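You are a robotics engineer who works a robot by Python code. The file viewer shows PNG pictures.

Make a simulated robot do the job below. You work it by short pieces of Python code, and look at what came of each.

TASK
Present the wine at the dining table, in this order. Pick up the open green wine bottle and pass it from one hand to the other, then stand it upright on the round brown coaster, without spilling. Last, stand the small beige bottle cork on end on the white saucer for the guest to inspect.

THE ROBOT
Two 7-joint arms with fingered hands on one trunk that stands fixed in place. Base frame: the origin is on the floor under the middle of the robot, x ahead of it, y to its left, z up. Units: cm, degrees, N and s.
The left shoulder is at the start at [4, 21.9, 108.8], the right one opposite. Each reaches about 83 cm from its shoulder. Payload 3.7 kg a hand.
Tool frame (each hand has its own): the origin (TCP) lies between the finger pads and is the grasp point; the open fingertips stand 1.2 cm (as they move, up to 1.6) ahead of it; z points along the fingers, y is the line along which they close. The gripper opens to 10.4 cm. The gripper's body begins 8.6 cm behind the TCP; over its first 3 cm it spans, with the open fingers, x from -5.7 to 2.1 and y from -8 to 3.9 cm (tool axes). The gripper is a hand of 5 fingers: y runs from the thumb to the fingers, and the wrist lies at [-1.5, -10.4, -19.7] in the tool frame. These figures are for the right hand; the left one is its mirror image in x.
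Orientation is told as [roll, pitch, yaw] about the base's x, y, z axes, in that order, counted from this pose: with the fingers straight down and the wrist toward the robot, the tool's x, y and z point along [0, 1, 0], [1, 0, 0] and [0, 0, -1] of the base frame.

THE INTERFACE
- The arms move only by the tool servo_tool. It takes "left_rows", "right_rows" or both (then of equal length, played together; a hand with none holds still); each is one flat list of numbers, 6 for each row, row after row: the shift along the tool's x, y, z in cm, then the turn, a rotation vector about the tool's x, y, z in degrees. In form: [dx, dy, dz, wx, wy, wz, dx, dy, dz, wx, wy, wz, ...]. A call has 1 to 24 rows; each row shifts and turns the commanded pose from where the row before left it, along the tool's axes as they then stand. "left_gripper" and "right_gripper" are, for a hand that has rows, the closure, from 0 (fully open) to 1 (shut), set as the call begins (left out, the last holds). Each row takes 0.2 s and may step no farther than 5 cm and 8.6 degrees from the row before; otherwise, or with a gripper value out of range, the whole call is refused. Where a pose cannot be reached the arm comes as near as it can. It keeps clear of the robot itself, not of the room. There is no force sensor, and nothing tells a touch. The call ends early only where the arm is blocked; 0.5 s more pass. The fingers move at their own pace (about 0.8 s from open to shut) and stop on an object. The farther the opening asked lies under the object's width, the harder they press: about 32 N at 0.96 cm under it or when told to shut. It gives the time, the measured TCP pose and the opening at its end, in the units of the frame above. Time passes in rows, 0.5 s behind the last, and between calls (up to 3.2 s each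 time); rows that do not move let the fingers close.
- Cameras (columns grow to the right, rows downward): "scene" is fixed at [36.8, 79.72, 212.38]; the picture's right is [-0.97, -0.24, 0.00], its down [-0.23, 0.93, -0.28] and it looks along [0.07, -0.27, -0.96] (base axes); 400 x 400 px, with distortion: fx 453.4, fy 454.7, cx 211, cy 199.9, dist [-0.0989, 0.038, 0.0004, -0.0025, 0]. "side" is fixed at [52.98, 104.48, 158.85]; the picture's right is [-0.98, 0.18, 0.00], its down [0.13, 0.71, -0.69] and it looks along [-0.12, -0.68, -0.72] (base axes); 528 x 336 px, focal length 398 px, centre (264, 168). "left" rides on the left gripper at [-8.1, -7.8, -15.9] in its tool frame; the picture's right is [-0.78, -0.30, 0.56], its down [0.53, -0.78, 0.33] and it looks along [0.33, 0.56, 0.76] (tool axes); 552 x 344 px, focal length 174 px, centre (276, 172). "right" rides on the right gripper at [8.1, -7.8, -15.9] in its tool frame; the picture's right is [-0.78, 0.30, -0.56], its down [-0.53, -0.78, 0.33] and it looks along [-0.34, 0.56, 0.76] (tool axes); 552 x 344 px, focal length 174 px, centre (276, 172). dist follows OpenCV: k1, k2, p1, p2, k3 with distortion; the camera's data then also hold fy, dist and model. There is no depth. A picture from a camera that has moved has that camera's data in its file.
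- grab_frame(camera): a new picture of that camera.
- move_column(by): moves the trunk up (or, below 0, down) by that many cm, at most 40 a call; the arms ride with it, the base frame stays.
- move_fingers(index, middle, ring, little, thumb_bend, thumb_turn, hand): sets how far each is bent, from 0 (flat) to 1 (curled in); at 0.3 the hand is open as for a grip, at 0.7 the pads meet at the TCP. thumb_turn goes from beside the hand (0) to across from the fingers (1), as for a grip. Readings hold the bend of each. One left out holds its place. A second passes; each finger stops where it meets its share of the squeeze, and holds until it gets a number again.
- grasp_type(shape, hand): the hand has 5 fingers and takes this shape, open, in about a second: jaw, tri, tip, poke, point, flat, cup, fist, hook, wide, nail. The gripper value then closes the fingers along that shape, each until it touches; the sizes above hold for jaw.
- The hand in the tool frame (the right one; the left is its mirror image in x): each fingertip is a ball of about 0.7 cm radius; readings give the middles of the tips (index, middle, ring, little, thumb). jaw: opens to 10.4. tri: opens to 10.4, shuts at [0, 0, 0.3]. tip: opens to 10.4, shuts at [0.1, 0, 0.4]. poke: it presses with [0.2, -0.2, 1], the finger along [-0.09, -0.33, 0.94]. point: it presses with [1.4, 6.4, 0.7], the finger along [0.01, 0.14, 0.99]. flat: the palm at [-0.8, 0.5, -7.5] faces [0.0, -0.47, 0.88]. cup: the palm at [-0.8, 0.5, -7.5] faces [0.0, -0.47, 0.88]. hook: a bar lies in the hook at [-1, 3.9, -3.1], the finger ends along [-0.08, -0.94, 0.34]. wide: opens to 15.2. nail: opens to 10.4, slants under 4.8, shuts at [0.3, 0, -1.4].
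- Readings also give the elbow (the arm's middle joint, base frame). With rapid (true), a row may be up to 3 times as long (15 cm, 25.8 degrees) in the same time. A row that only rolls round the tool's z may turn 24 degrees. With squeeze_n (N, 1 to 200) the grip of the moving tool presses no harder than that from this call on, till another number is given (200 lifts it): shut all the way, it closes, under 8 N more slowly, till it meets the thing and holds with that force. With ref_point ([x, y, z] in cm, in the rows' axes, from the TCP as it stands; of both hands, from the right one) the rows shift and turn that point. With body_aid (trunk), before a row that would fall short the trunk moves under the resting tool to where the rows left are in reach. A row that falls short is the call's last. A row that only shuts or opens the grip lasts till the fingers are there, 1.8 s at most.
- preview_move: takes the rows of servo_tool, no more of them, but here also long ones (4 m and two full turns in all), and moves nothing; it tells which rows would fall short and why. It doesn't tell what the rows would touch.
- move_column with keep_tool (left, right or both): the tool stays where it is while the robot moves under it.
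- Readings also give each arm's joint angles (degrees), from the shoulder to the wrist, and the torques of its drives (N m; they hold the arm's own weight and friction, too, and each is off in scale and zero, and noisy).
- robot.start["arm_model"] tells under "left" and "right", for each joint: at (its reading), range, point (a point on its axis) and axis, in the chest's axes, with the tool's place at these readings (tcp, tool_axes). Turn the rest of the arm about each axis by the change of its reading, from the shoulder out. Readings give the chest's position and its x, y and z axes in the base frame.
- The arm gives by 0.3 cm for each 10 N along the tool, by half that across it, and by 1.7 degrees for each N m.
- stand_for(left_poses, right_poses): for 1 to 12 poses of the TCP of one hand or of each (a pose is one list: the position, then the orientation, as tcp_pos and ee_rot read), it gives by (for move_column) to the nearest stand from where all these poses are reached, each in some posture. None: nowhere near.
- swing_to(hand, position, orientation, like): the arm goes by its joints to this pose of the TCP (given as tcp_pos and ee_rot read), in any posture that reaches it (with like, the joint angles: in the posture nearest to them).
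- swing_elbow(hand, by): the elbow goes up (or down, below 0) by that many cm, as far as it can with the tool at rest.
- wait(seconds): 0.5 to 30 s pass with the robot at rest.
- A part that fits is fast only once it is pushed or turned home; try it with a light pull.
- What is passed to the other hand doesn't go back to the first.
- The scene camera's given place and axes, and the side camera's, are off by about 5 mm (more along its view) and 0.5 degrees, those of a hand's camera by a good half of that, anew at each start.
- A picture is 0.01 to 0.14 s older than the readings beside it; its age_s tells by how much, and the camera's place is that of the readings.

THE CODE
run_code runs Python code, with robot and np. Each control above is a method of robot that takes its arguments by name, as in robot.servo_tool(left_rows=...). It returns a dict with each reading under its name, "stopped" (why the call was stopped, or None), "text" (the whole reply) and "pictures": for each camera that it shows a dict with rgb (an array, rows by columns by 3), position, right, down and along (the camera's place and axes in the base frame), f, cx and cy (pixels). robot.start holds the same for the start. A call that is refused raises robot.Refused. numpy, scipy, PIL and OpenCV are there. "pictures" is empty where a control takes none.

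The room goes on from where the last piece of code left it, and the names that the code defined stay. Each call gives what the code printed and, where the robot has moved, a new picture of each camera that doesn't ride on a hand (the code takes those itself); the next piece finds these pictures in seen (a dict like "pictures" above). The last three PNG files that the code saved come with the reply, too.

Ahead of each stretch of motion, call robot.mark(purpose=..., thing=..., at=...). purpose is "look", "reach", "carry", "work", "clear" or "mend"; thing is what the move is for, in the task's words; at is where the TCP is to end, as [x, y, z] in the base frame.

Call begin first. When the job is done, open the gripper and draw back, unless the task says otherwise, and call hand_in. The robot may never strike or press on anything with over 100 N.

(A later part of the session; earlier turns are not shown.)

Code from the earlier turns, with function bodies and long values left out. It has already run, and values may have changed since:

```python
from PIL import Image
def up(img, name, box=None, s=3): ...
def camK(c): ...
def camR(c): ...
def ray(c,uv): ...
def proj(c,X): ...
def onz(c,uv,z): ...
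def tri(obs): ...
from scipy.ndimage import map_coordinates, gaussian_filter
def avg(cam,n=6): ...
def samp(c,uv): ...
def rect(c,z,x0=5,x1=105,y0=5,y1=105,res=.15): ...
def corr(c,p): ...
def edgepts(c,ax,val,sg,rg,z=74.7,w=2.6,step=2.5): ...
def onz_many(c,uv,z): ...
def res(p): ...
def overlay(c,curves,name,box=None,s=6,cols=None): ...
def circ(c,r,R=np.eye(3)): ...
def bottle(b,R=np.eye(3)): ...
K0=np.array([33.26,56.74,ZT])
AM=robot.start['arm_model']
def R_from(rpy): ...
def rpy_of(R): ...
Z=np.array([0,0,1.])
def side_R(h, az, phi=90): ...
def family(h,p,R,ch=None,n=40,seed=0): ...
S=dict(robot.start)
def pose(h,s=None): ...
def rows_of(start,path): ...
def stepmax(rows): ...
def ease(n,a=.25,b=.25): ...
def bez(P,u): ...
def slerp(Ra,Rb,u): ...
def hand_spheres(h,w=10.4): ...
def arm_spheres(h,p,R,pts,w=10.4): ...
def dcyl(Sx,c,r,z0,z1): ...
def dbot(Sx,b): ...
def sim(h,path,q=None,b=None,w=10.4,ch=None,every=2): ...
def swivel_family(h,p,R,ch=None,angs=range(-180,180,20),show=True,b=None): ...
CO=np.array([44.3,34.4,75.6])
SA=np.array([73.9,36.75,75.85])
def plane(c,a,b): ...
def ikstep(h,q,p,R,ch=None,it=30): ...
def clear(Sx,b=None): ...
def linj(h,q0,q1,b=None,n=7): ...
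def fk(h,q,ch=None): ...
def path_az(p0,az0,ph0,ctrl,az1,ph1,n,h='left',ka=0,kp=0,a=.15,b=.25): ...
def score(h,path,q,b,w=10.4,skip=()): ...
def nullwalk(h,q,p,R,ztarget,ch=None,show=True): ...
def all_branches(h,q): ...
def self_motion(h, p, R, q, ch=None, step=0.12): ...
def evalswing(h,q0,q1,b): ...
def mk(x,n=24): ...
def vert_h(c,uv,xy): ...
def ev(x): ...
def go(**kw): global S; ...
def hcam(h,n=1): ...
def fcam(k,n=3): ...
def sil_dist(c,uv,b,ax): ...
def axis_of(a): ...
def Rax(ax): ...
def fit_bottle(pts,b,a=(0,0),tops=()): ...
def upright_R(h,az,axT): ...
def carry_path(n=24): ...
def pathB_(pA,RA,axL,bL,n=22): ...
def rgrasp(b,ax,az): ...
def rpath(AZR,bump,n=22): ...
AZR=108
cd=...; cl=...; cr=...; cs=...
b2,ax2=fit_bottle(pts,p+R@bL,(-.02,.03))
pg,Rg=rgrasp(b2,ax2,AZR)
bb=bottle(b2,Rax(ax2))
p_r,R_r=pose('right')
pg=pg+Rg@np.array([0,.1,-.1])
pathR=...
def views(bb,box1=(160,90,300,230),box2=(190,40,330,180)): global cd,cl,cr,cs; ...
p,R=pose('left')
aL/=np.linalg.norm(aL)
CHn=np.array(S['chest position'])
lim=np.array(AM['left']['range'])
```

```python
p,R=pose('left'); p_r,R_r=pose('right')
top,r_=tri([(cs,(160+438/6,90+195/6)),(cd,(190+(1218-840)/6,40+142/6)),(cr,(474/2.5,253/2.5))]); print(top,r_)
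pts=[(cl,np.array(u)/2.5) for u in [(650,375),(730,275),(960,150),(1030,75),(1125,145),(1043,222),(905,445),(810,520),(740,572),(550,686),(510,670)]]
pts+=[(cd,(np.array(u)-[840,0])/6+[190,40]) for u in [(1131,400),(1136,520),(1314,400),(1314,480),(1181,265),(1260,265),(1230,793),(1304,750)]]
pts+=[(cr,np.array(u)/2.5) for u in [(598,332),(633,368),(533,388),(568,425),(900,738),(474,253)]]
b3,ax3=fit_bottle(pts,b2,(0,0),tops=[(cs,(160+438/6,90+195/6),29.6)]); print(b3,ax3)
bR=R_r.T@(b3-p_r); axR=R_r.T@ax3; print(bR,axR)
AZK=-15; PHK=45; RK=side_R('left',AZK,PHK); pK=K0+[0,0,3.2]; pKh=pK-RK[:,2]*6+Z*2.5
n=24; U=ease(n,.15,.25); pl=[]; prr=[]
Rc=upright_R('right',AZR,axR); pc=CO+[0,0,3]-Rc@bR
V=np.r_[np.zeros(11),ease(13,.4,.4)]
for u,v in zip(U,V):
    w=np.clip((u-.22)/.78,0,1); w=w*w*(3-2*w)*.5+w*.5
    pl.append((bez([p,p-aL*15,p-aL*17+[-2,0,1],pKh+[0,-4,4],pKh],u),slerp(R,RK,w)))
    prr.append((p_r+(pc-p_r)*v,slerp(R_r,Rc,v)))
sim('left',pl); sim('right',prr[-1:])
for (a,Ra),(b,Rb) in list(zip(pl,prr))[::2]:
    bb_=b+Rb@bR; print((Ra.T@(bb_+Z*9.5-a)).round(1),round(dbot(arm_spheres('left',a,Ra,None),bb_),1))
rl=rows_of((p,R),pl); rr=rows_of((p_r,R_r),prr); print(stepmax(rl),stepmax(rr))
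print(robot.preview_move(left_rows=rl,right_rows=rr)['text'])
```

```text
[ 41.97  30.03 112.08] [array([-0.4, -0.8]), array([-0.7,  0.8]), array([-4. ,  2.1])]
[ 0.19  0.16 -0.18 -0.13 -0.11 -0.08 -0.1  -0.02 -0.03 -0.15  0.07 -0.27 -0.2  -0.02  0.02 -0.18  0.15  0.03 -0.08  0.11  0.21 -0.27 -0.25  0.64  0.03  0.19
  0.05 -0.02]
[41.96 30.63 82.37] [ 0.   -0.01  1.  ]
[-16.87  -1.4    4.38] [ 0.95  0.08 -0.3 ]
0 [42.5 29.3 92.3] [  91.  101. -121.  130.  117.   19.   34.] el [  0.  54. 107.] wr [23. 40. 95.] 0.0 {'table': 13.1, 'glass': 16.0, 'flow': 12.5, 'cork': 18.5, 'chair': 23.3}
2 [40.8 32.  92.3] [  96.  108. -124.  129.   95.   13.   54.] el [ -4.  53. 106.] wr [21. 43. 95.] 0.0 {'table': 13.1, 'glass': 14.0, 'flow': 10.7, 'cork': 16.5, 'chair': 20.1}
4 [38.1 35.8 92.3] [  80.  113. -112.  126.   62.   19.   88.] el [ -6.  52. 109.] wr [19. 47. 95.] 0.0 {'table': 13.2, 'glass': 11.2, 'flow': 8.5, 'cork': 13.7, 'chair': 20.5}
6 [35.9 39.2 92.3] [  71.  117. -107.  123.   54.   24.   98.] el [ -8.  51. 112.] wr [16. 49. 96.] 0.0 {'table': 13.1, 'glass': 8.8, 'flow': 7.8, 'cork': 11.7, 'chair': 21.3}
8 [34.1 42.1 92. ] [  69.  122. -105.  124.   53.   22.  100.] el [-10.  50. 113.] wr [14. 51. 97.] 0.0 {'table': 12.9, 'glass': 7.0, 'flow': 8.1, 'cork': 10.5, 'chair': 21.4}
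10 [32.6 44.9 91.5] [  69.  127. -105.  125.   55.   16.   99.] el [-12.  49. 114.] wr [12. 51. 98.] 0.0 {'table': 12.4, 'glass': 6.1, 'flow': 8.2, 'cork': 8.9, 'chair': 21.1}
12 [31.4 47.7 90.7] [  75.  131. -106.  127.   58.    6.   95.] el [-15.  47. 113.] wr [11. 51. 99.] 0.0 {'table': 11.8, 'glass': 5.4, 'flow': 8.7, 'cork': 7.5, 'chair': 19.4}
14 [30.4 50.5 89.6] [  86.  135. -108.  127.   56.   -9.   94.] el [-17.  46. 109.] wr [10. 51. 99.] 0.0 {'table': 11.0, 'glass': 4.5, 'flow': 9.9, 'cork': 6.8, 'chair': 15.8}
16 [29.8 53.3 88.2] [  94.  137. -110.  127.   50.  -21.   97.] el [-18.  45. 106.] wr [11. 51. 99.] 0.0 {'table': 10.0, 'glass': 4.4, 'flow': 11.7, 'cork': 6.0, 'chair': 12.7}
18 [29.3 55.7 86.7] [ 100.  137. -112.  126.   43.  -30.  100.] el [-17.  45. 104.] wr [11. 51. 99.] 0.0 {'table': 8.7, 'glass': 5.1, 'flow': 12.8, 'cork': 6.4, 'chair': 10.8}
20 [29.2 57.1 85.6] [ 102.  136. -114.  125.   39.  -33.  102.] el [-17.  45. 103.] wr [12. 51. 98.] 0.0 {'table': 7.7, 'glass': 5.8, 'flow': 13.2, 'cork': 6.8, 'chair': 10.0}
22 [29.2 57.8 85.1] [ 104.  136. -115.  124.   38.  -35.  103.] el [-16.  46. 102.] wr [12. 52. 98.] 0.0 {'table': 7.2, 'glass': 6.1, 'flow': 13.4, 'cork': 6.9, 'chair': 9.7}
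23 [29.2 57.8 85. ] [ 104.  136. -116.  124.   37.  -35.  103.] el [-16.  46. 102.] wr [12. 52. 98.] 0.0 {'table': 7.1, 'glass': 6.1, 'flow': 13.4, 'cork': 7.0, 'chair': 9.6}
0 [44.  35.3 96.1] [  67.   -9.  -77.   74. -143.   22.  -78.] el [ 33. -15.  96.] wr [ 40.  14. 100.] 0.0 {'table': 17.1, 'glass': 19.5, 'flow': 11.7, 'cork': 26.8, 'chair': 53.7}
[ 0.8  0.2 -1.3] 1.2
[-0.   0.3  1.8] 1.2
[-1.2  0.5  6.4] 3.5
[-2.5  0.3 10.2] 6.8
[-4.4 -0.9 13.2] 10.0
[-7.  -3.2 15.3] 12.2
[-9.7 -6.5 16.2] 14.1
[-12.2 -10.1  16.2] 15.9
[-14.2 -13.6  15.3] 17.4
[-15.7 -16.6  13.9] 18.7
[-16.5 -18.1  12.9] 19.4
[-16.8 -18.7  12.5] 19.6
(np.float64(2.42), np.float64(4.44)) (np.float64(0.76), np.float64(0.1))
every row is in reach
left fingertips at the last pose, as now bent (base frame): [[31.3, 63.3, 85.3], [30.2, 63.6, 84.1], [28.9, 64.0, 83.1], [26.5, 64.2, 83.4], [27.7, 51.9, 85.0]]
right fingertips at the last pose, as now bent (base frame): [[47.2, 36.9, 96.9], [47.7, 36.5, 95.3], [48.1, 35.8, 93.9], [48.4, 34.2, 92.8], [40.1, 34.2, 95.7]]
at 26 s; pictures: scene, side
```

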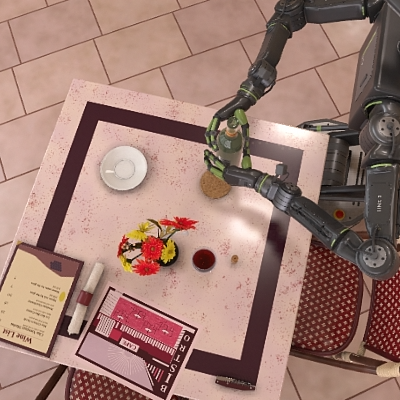

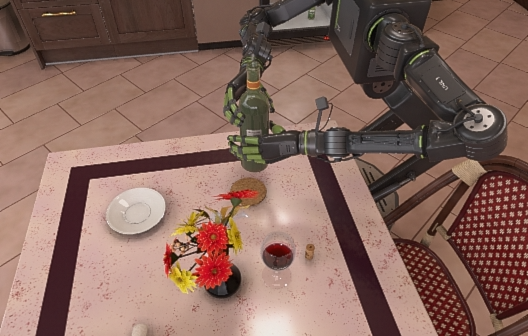

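```python
n=20; U=ease(n,.2,.25); pl=[]; prr=[]; V=np.r_[np.zeros(9),ease(11,.4,.4)]
for u,v in zip(U,V):
    w=np.clip((u-.22)/.78,0,1); w=w*w*(3-2*w)*.5+w*.5
    pl.append((bez([p,p-aL*15,p-aL*17+[-2,0,1],pKh+[0,-4,4],pKh],u),slerp(R,RK,w)))
    prr.append((p_r+(pc-p_r)*v,slerp(R_r,Rc,v)))
rl=rows_of((p,R),pl); rr=rows_of((p_r,R_r),prr)
pv=robot.preview_move(left_rows=rl,right_rows=rr)['text']; print(pv)
if pv.startswith('every'):
    robot.mark(purpose='carry',thing='open green wine bottle',at=[float(v) for v in pc-Z*3])
    go(left_rows=rl,right_rows=rr)
    p_r,R_r=pose('right'); bb=bottle(p_r+R_r@bR,Rax(R_r@axR))+[circ(K0,1.05),circ(K0+[0,0,4.3],1.05),circ(CO,5)]
    views(bb,box1=(150,100,290,240),box2=(180,70,320,210))
```

```text
every row is in reach
left fingertips at the last pose, as now bent (base frame): [[31.3, 63.3, 85.3], [30.2, 63.6, 84.0], [28.9, 64.0, 83.1], [26.4, 64.2, 83.4], [27.7, 51.9, 85.0]]
right fingertips at the last pose, as now bent (base frame): [[47.2, 36.9, 96.9], [47.7, 36.5, 95.3], [48.1, 35.8, 93.9], [48.4, 34.2, 92.8], [40.1, 34.2, 95.7]]
t: 30.7
left_tcp_pos: [29.08, 57.67, 85.21]
left_ee_rot: [-45.0, 0.2, 74.8]
left_width: 10.2
left_shape: jaw
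left_bend: [0.3, 0.3, 0.3, 0.33, 0.32, 0.97]
left_fingertips: [[-0.52, 5.83, 0.33], [1.12, 5.89, 0.41], [2.58, 6.01, 0.09], [4.21, 5.49, -1.81], [-0.01, -6.09, 0.2]]
left_joint angles: [103.6, 135.5, -115.8, 124.5, 36.7, -34.7, 103.9]
left_joint torques: [-4.05, -3.26, 7.47, 2.27, -0.33, 0.99, -0.08]
left_elbow: [-16.67, 45.53, 103.05]
right_tcp_pos: [44.04, 35.37, 96.05]
right_ee_rot: [72.6, -4.5, 19.0]
right_width: 5.61
right_shape: jaw
right_bend: [0.48, 0.47, 0.47, 0.51, 0.49, 1.0]
right_fingertips: [[0.47, 3.6, 0.42], [-1.22, 3.79, 0.35], [-2.84, 3.69, -0.03], [-4.26, 3.54, -1.21], [-0.11, -4.14, 0.28]]
right_joint angles: [71.6, -8.2, -84.3, 74.3, -148.9, 17.6, -64.5]
right_joint torques: [18.73, -4.37, 12.65, 5.49, -0.56, -2.71, 0.19]
right_elbow: [33.6, -15.51, 99.0]
left joints allow a turn about the tool's z of: [360.0, -120.0]
right joints allow a turn about the tool's z of: [80.0, -70.0]
trunk travel left (down, up): [-32.5, 14.6]
chest position: [0.13, 0.36, 108.61]
chest axes: [[1.0, 0.0, -0.0011], [0.0, 1.0, -0.0039], [0.0011, 0.0039, 1.0]]
at 31 s; pictures: scene, side, l.png, r.png, both.png
```

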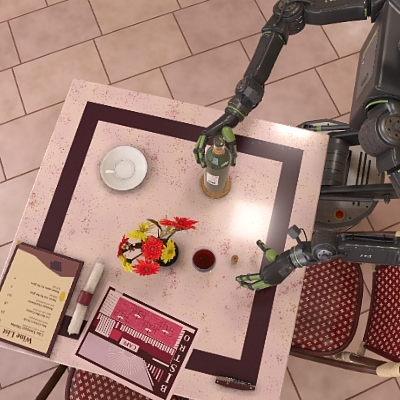

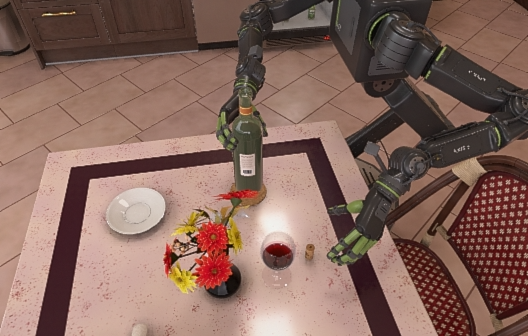

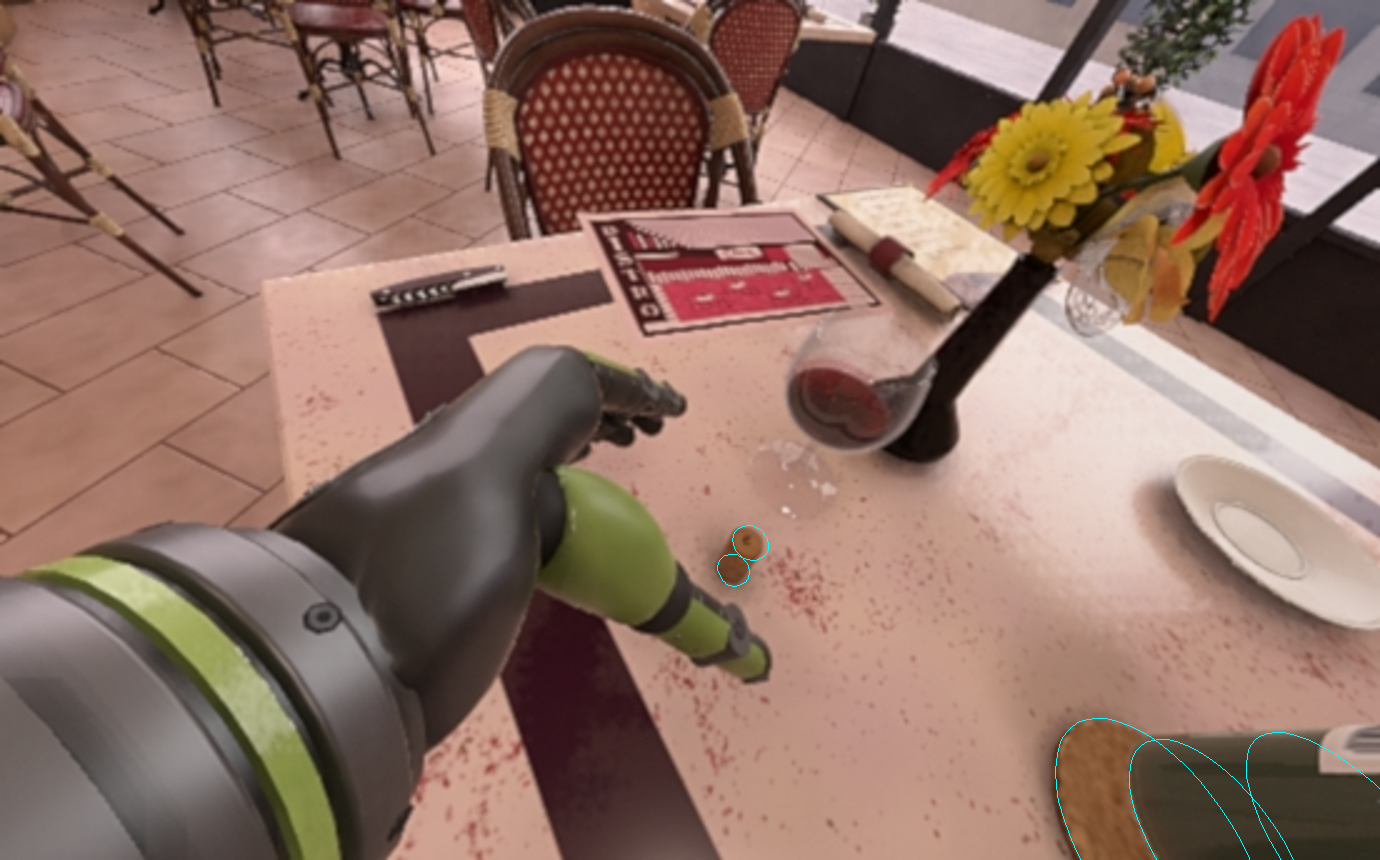

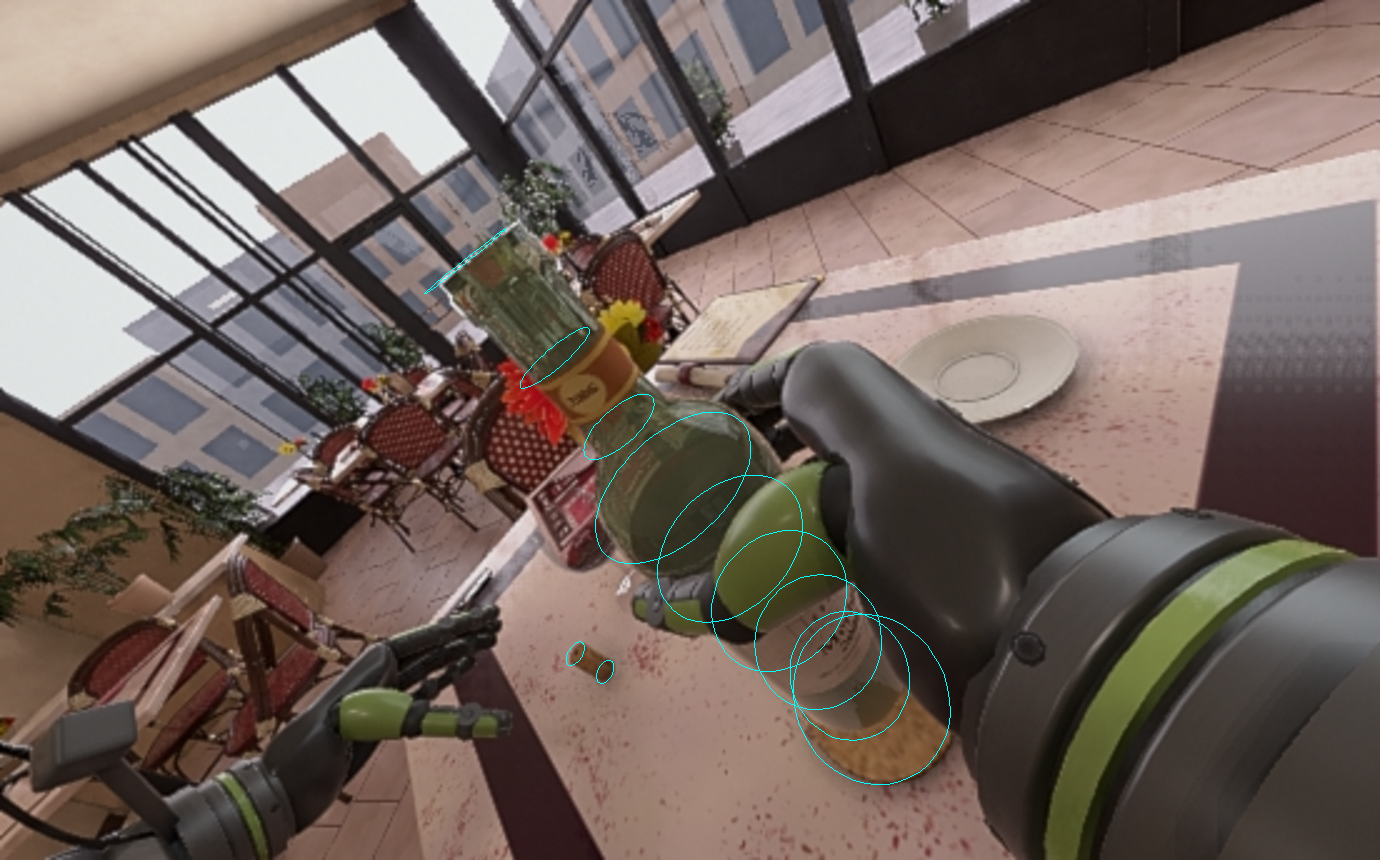

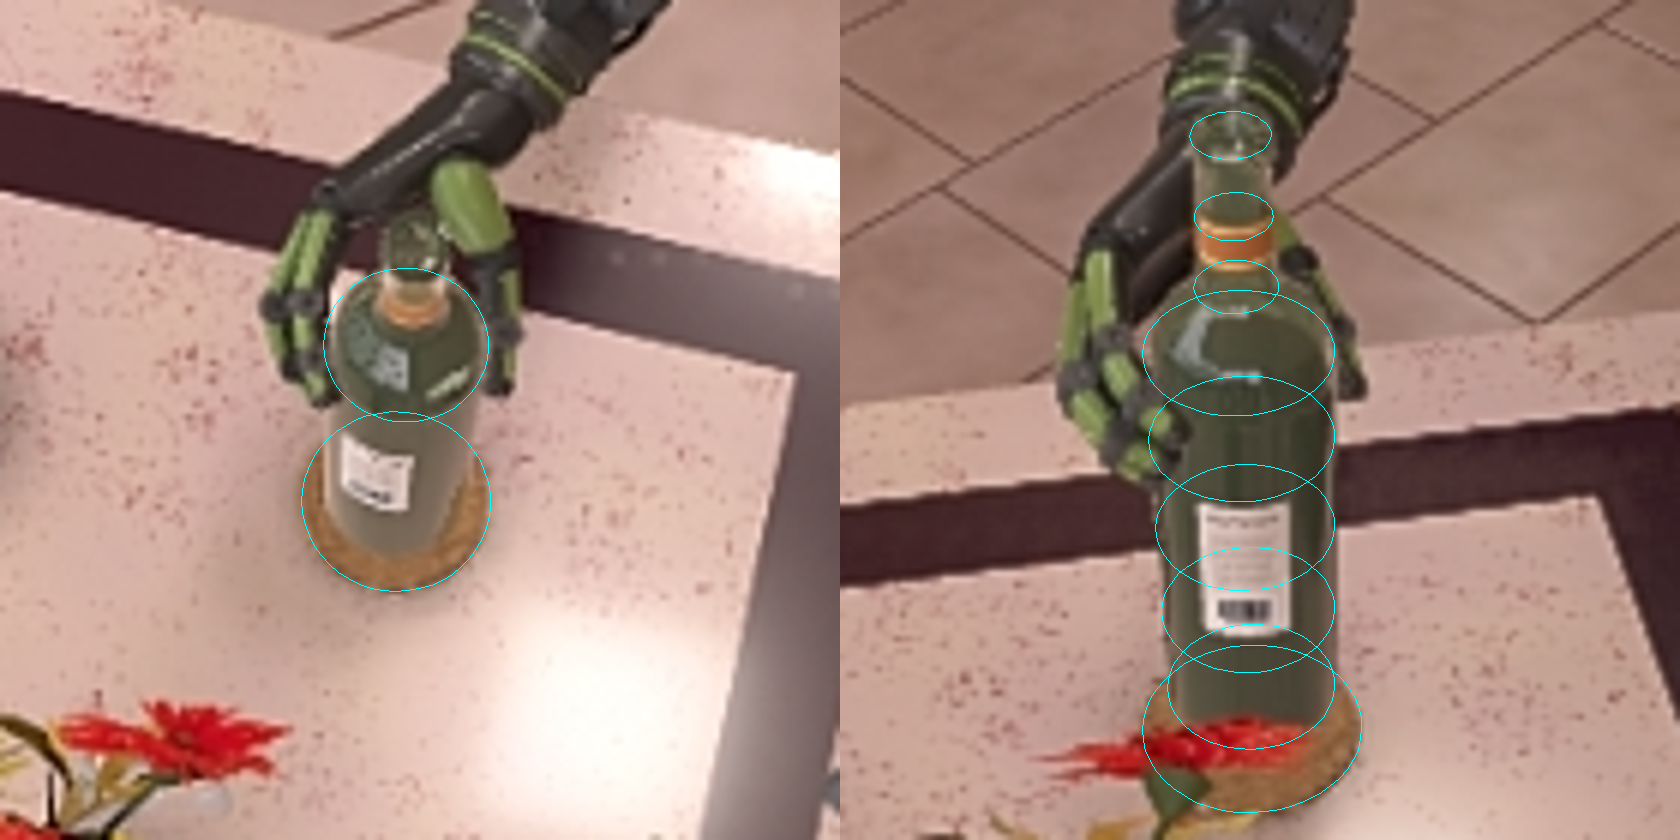

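```python
def brief(h,r=None):
    r=r or S; print(r['t'],r['stopped'],r[h+'_tcp_pos'],r[h+'_ee_rot'],r[h+'_width'],r[h+'_joint angles'],r[h+'_joint torques'],r[h+'_elbow'])
def goq(h,**kw):
    global S
    S=robot.servo_tool(**kw); brief(h); return S
p_r,R_r=pose('right'); base=p_r+R_r@bR; print(base)
d=np.array([CO[0]-base[0],CO[1]-base[1],-(base[2]-CO[2])-.1])
goq('right',right_rows=rows_of((p_r,R_r),[(p_r+d*u,R_r) for u in ease(8,.2,.75)]))
p_r,R_r=pose('right'); bb=bottle(p_r+R_r@bR,Rax(R_r@axR))+[circ(CO,5)]
views(bb,box1=(150,100,290,240),box2=(180,70,320,210))
```

```text
[44.29 34.54 78.58]
33.2 None [44.02, 35.04, 93.21] [72.4, -4.7, 19.1] 5.46 [67.8, -8.3, -84.6, 72.4, -151.5, 15.3, -65.7] [15.83, -2.48, 7.5, 3.41, -0.19, -1.41, -0.02] [32.94, -15.31, 97.11]
at 33 s; pictures: scene, side, l.png, r.png, both.png
```

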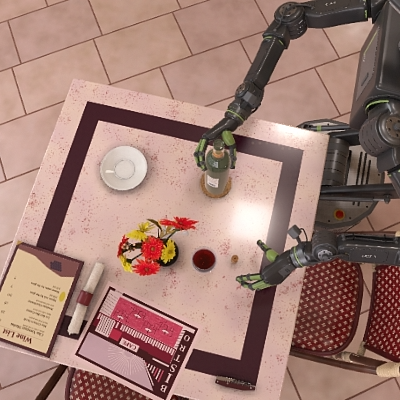

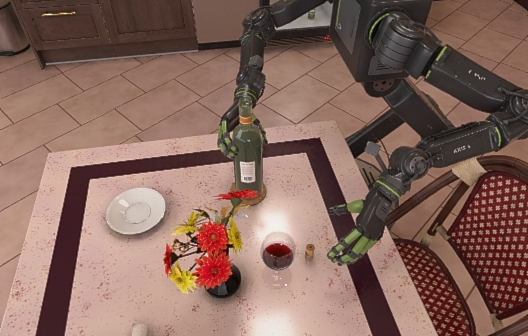

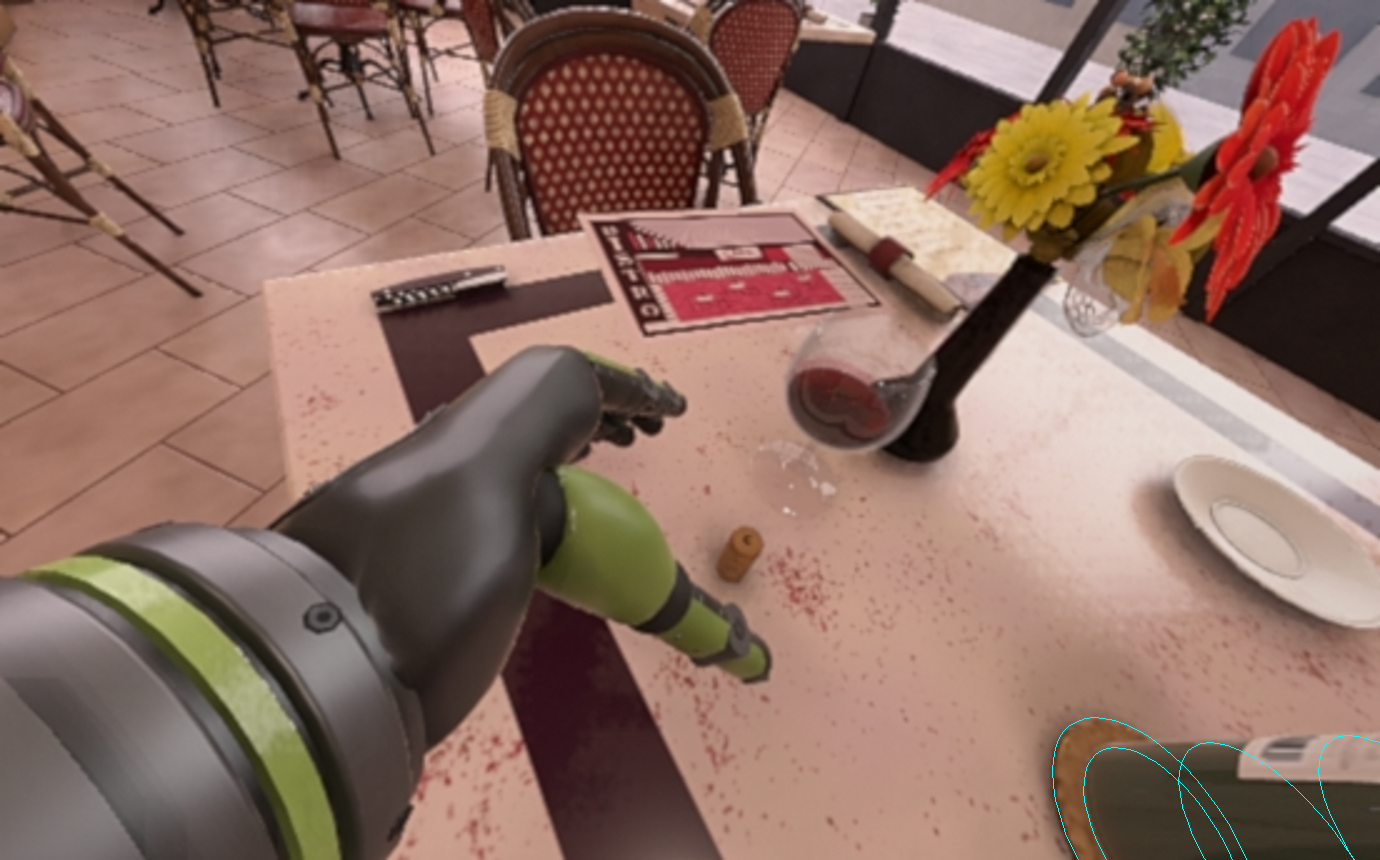

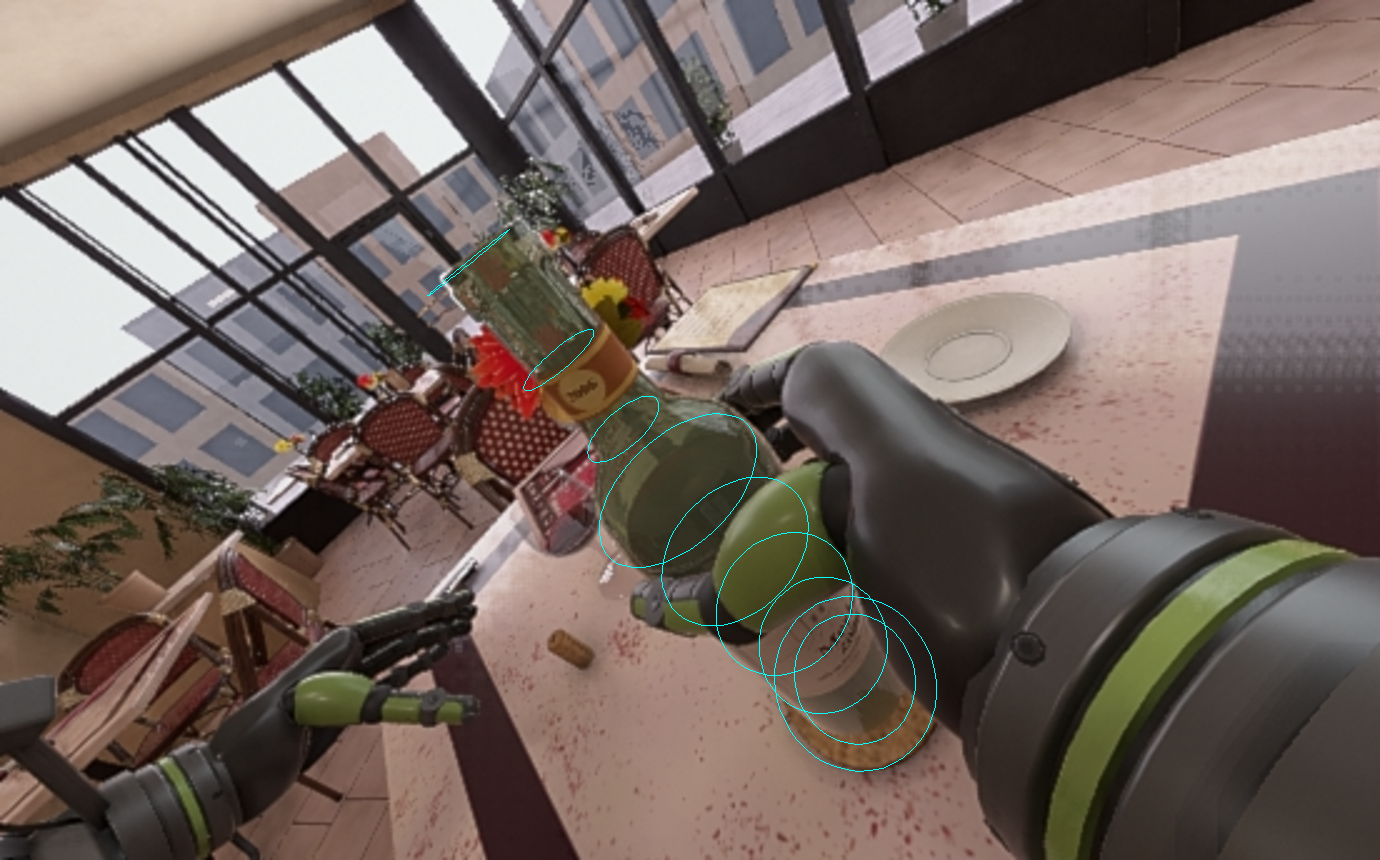

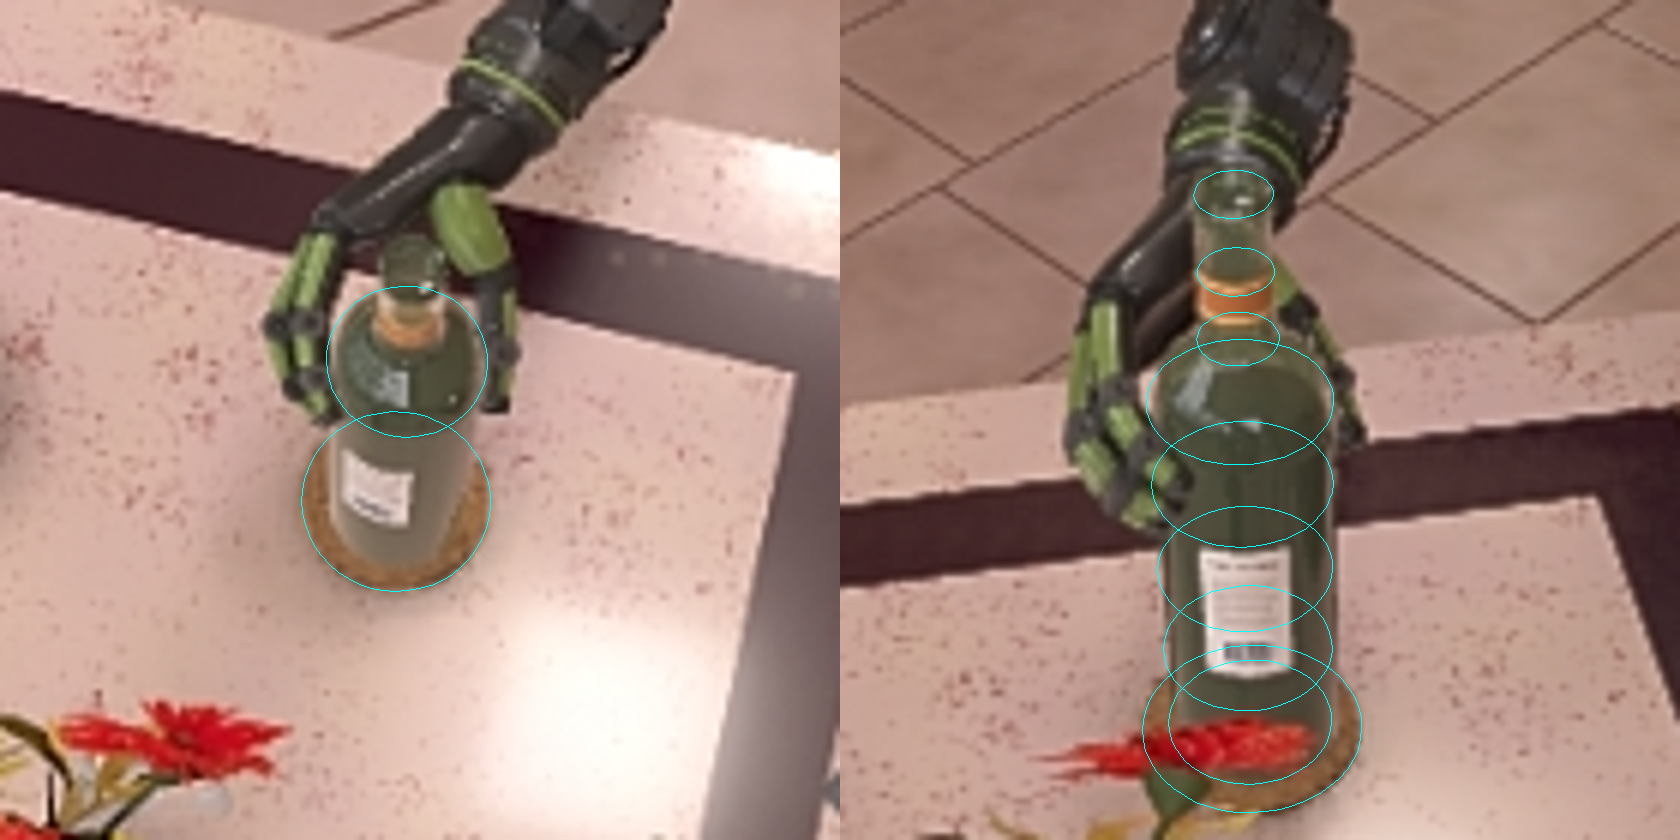

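```python
p_r,R_r=pose('right'); aR=R_r[:,2]*[1,1,0]; aR/=np.linalg.norm(aR)
pEnd=np.array([48,-3,97.]); prr=[]
for u in ease(16,.35,.3):
    prr.append((bez([p_r,p_r-aR*16,p_r-aR*26+Z*2,pEnd],u),R_r))
sim('right',prr,b=CO,every=3)
rr=rows_of((p_r,R_r),prr); print(stepmax(rr))
pv=robot.preview_move(right_rows=rr)['text']; print(pv)
if pv.startswith('every'):
    robot.mark(purpose='clear',thing='open green wine bottle',at=[float(v) for v in pEnd])
    goq('right',right_rows=[0]*18,right_gripper=0)
    if S['right_width']>9.8:
        goq('right',right_rows=rr)
    bb=bottle(CO)+[circ(CO,5)]
    views(bb,box1=(150,100,290,240),box2=(180,70,320,210))
```

```text
0 [44.1 34.6 93.2] [  68.   -8.  -85.   72. -151.   15.  -66.] el [ 33. -15.  97.] wr [40. 13. 97.] 0.0 {'table': 14.3, 'glass': 19.8, 'flow': 12.3, 'cork': 25.9, 'bottle': 1.3, 'chair': 52.3}
3 [45.8 29.2 93.3] [  71.    2.  -87.   80. -148.   13.  -66.] el [ 34. -21.  98.] wr [42.  8. 97.] 0.0 {'table': 14.4, 'glass': 25.4, 'flow': 17.8, 'cork': 31.0, 'bottle': 2.9, 'chair': 54.3}
6 [48.5 19.3 94. ] [  78.   18.  -94.   89. -141.    4.  -64.] el [ 34. -29. 102.] wr [45. -2. 98.] 0.0 {'table': 15.1, 'glass': 35.8, 'flow': 28.0, 'cork': 40.8, 'bottle': 11.4, 'chair': 59.2}
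9 [49.8  9.4 95.2] [  88.   32. -106.   95. -138.   -8.  -61.] el [ 32. -37. 107.] wr [ 46. -12.  99.] 0.0 {'table': 16.3, 'glass': 45.7, 'flow': 38.0, 'cork': 50.6, 'bottle': 20.5, 'chair': 63.2}
12 [48.9  0.4 96.5] [  98.   44. -118.  101. -141.  -18.  -56.] el [ 28. -43. 111.] wr [ 45. -21. 100.] 0.0 {'table': 19.6, 'glass': 54.3, 'flow': 46.8, 'cork': 58.6, 'bottle': 28.6, 'chair': 63.2}
15 [48. -3. 97.] [ 102.   49. -122.  103. -143.  -22.  -54.] el [ 26. -45. 112.] wr [ 44. -25. 101.] 0.0 {'table': 21.4, 'glass': 57.4, 'flow': 50.1, 'cork': 61.5, 'bottle': 31.6, 'chair': 63.2}
(np.float64(3.62), np.float64(0.0))
every row is in reach
right fingertips at the last pose, as now bent (base frame): [[51.0, -1.3, 97.5], [51.5, -1.7, 95.9], [51.9, -2.4, 94.5], [52.1, -4.1, 93.4], [44.0, -3.9, 96.5]]
39.4 None [44.03, 35.09, 93.12] [72.4, -4.6, 19.0] 9.41 [67.9, -8.5, -84.8, 72.0, -151.3, 15.2, -65.8] [14.0, -3.41, 6.61, 3.1, -0.37, -1.08, -0.23] [32.94, -15.31, 97.11]
at 48 s; pictures: scene, side, l.png, r.png, both.png
```

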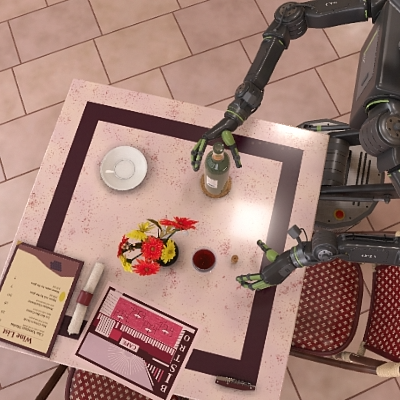

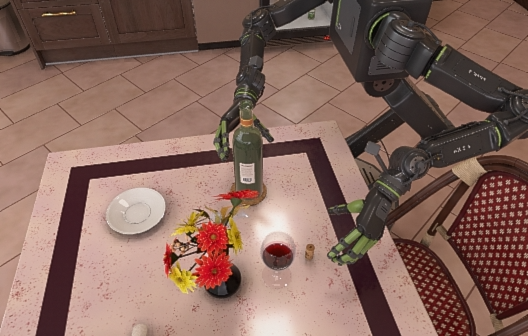

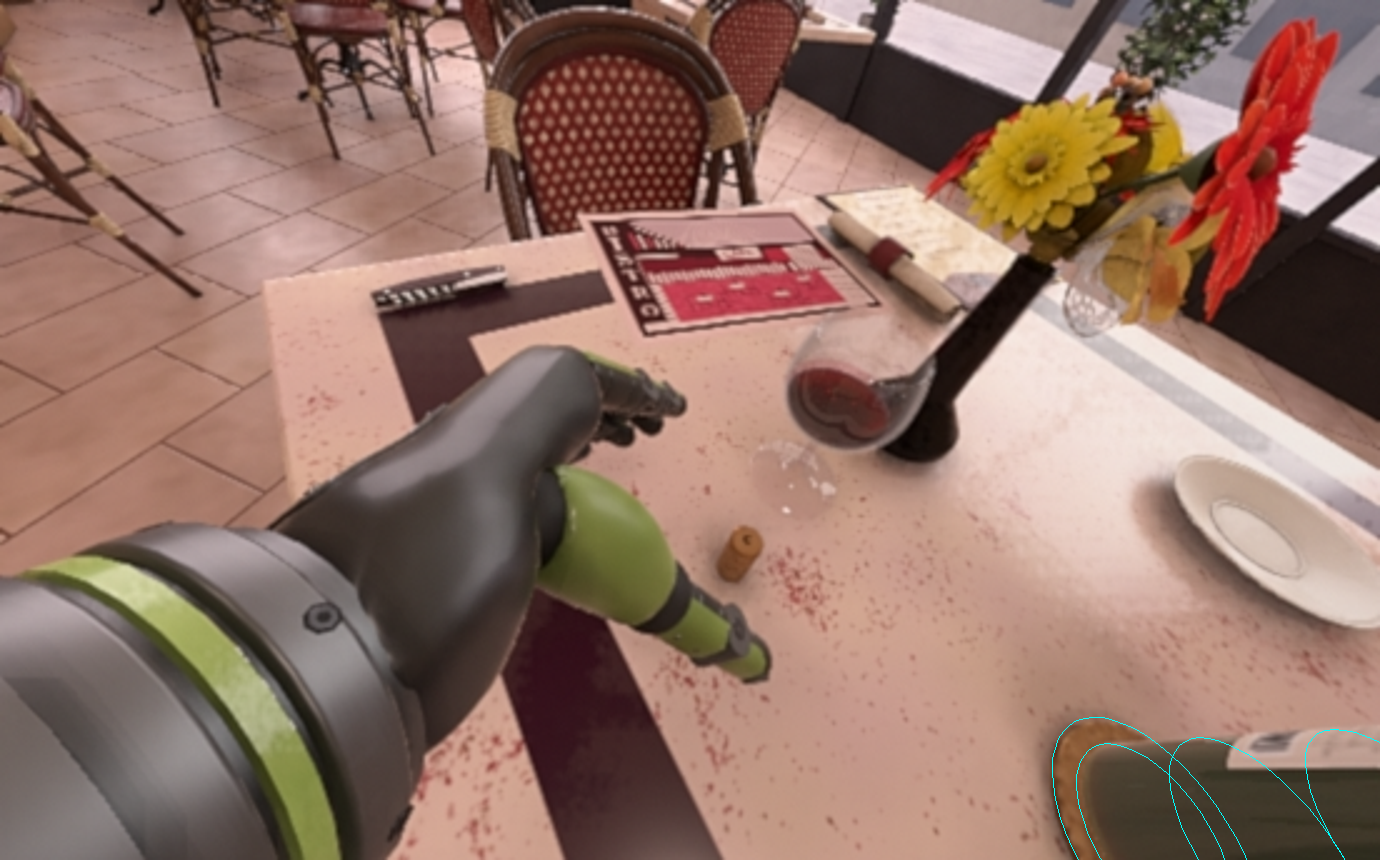

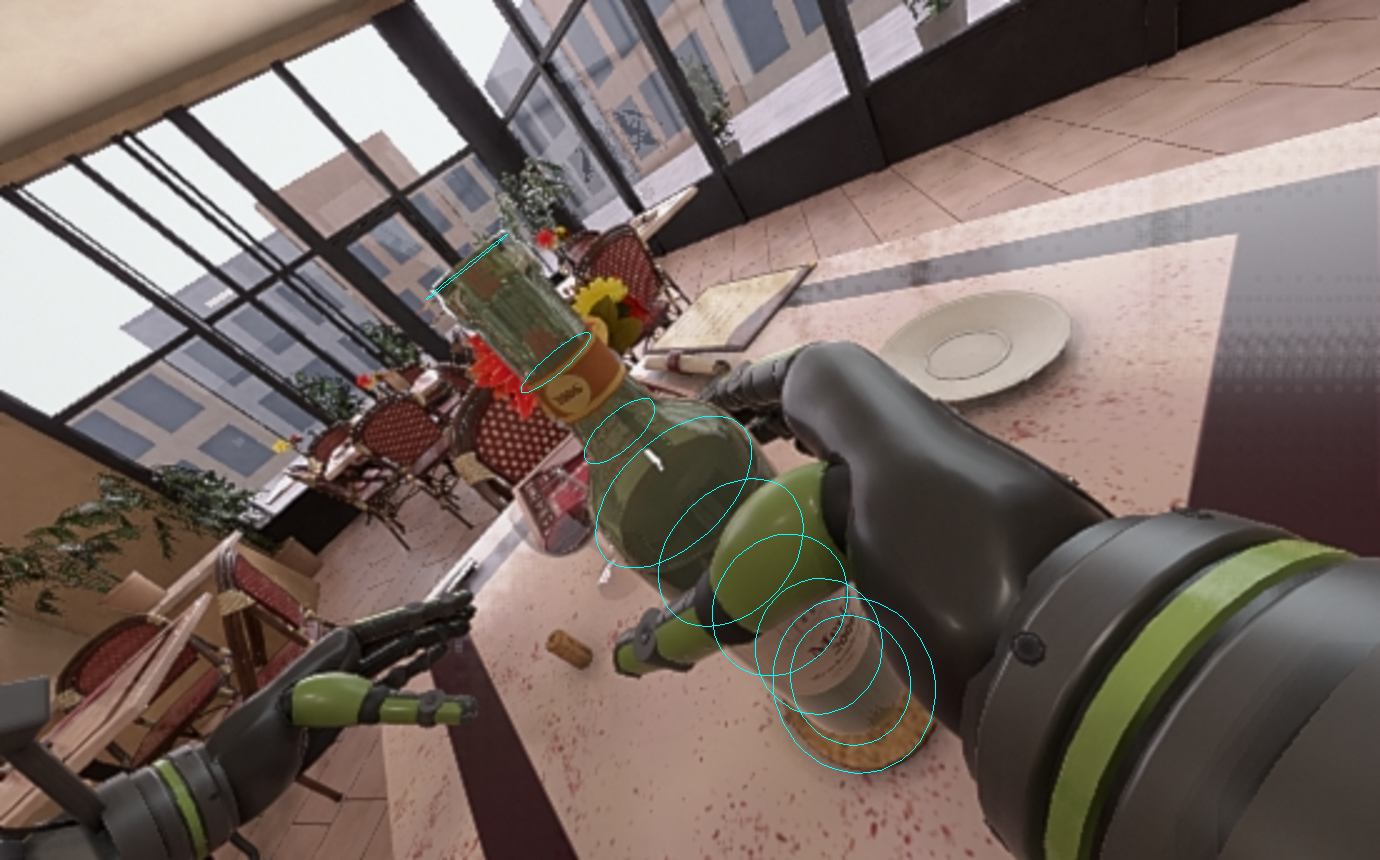

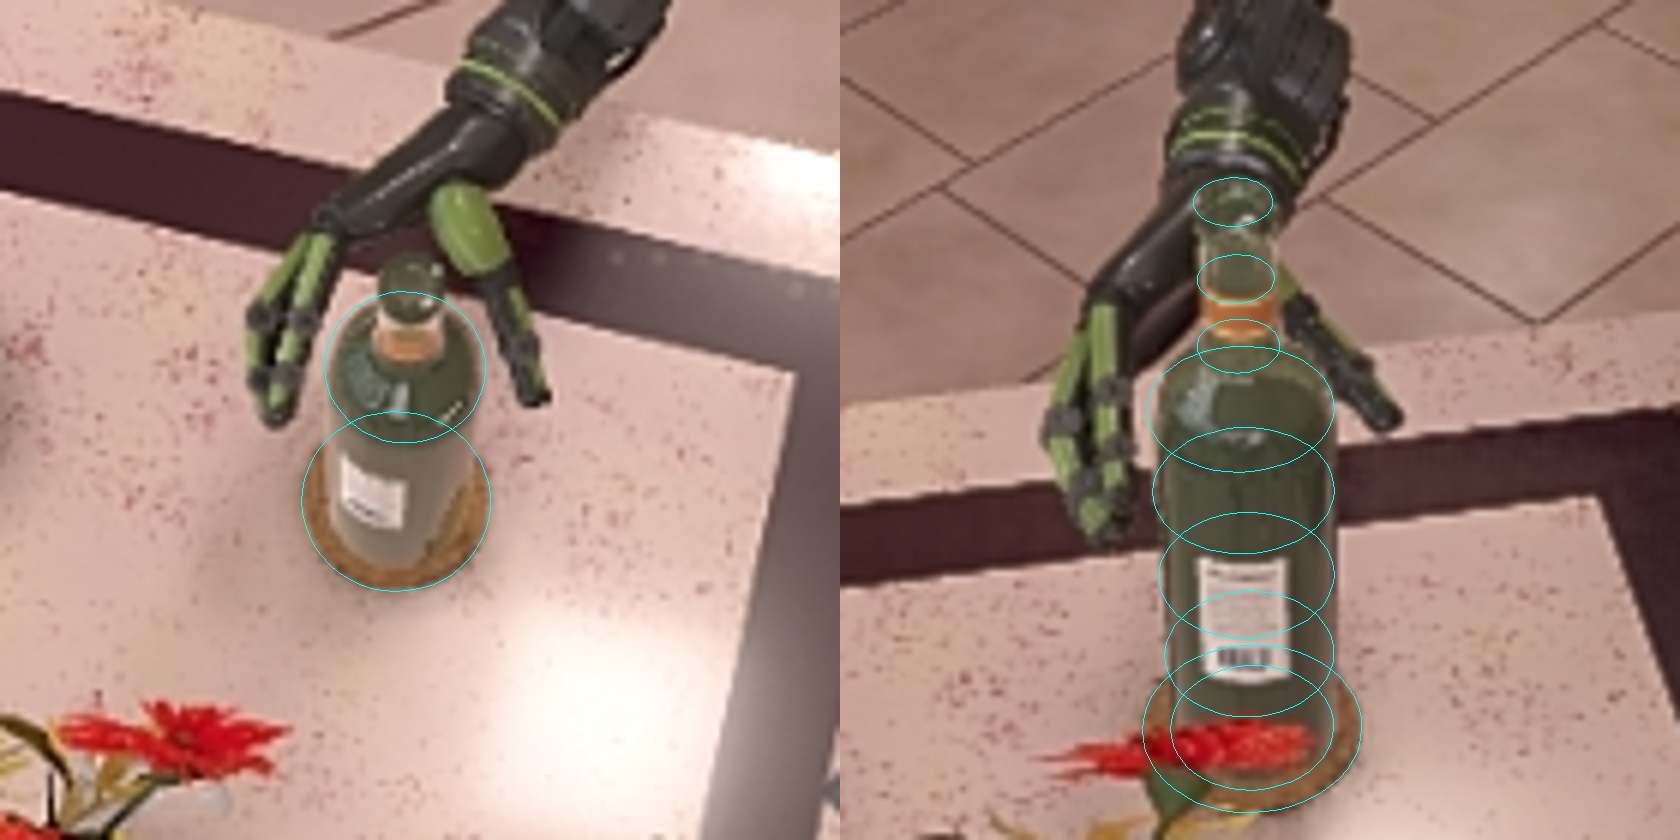

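```python
fr=[robot.grab_frame(camera='right') for i in range(3)]
print([list(f.keys()) for f in fr][0])
ims=[f['pictures']['right']['rgb'][80:200,160:290] for f in fr]+[cr['rgb'][80:200,160:290].astype(np.uint8)]
up(np.vstack([np.hstack(ims[:2]),np.hstack(ims[2:])]),'r.png',s=5)
print([np.abs(gaussian_filter(ims[0].astype(float),(1,1,0))-gaussian_filter(i.astype(float),(1,1,0))).mean() for i in ims])
```

```text
['stopped', 'text', 'taken', 'pictures']
[np.float64(0.0), np.float64(9.443123319074925), np.float64(9.6523983941424), np.float64(4.605934921420085)]
at 51 s; pictures: r.png
```

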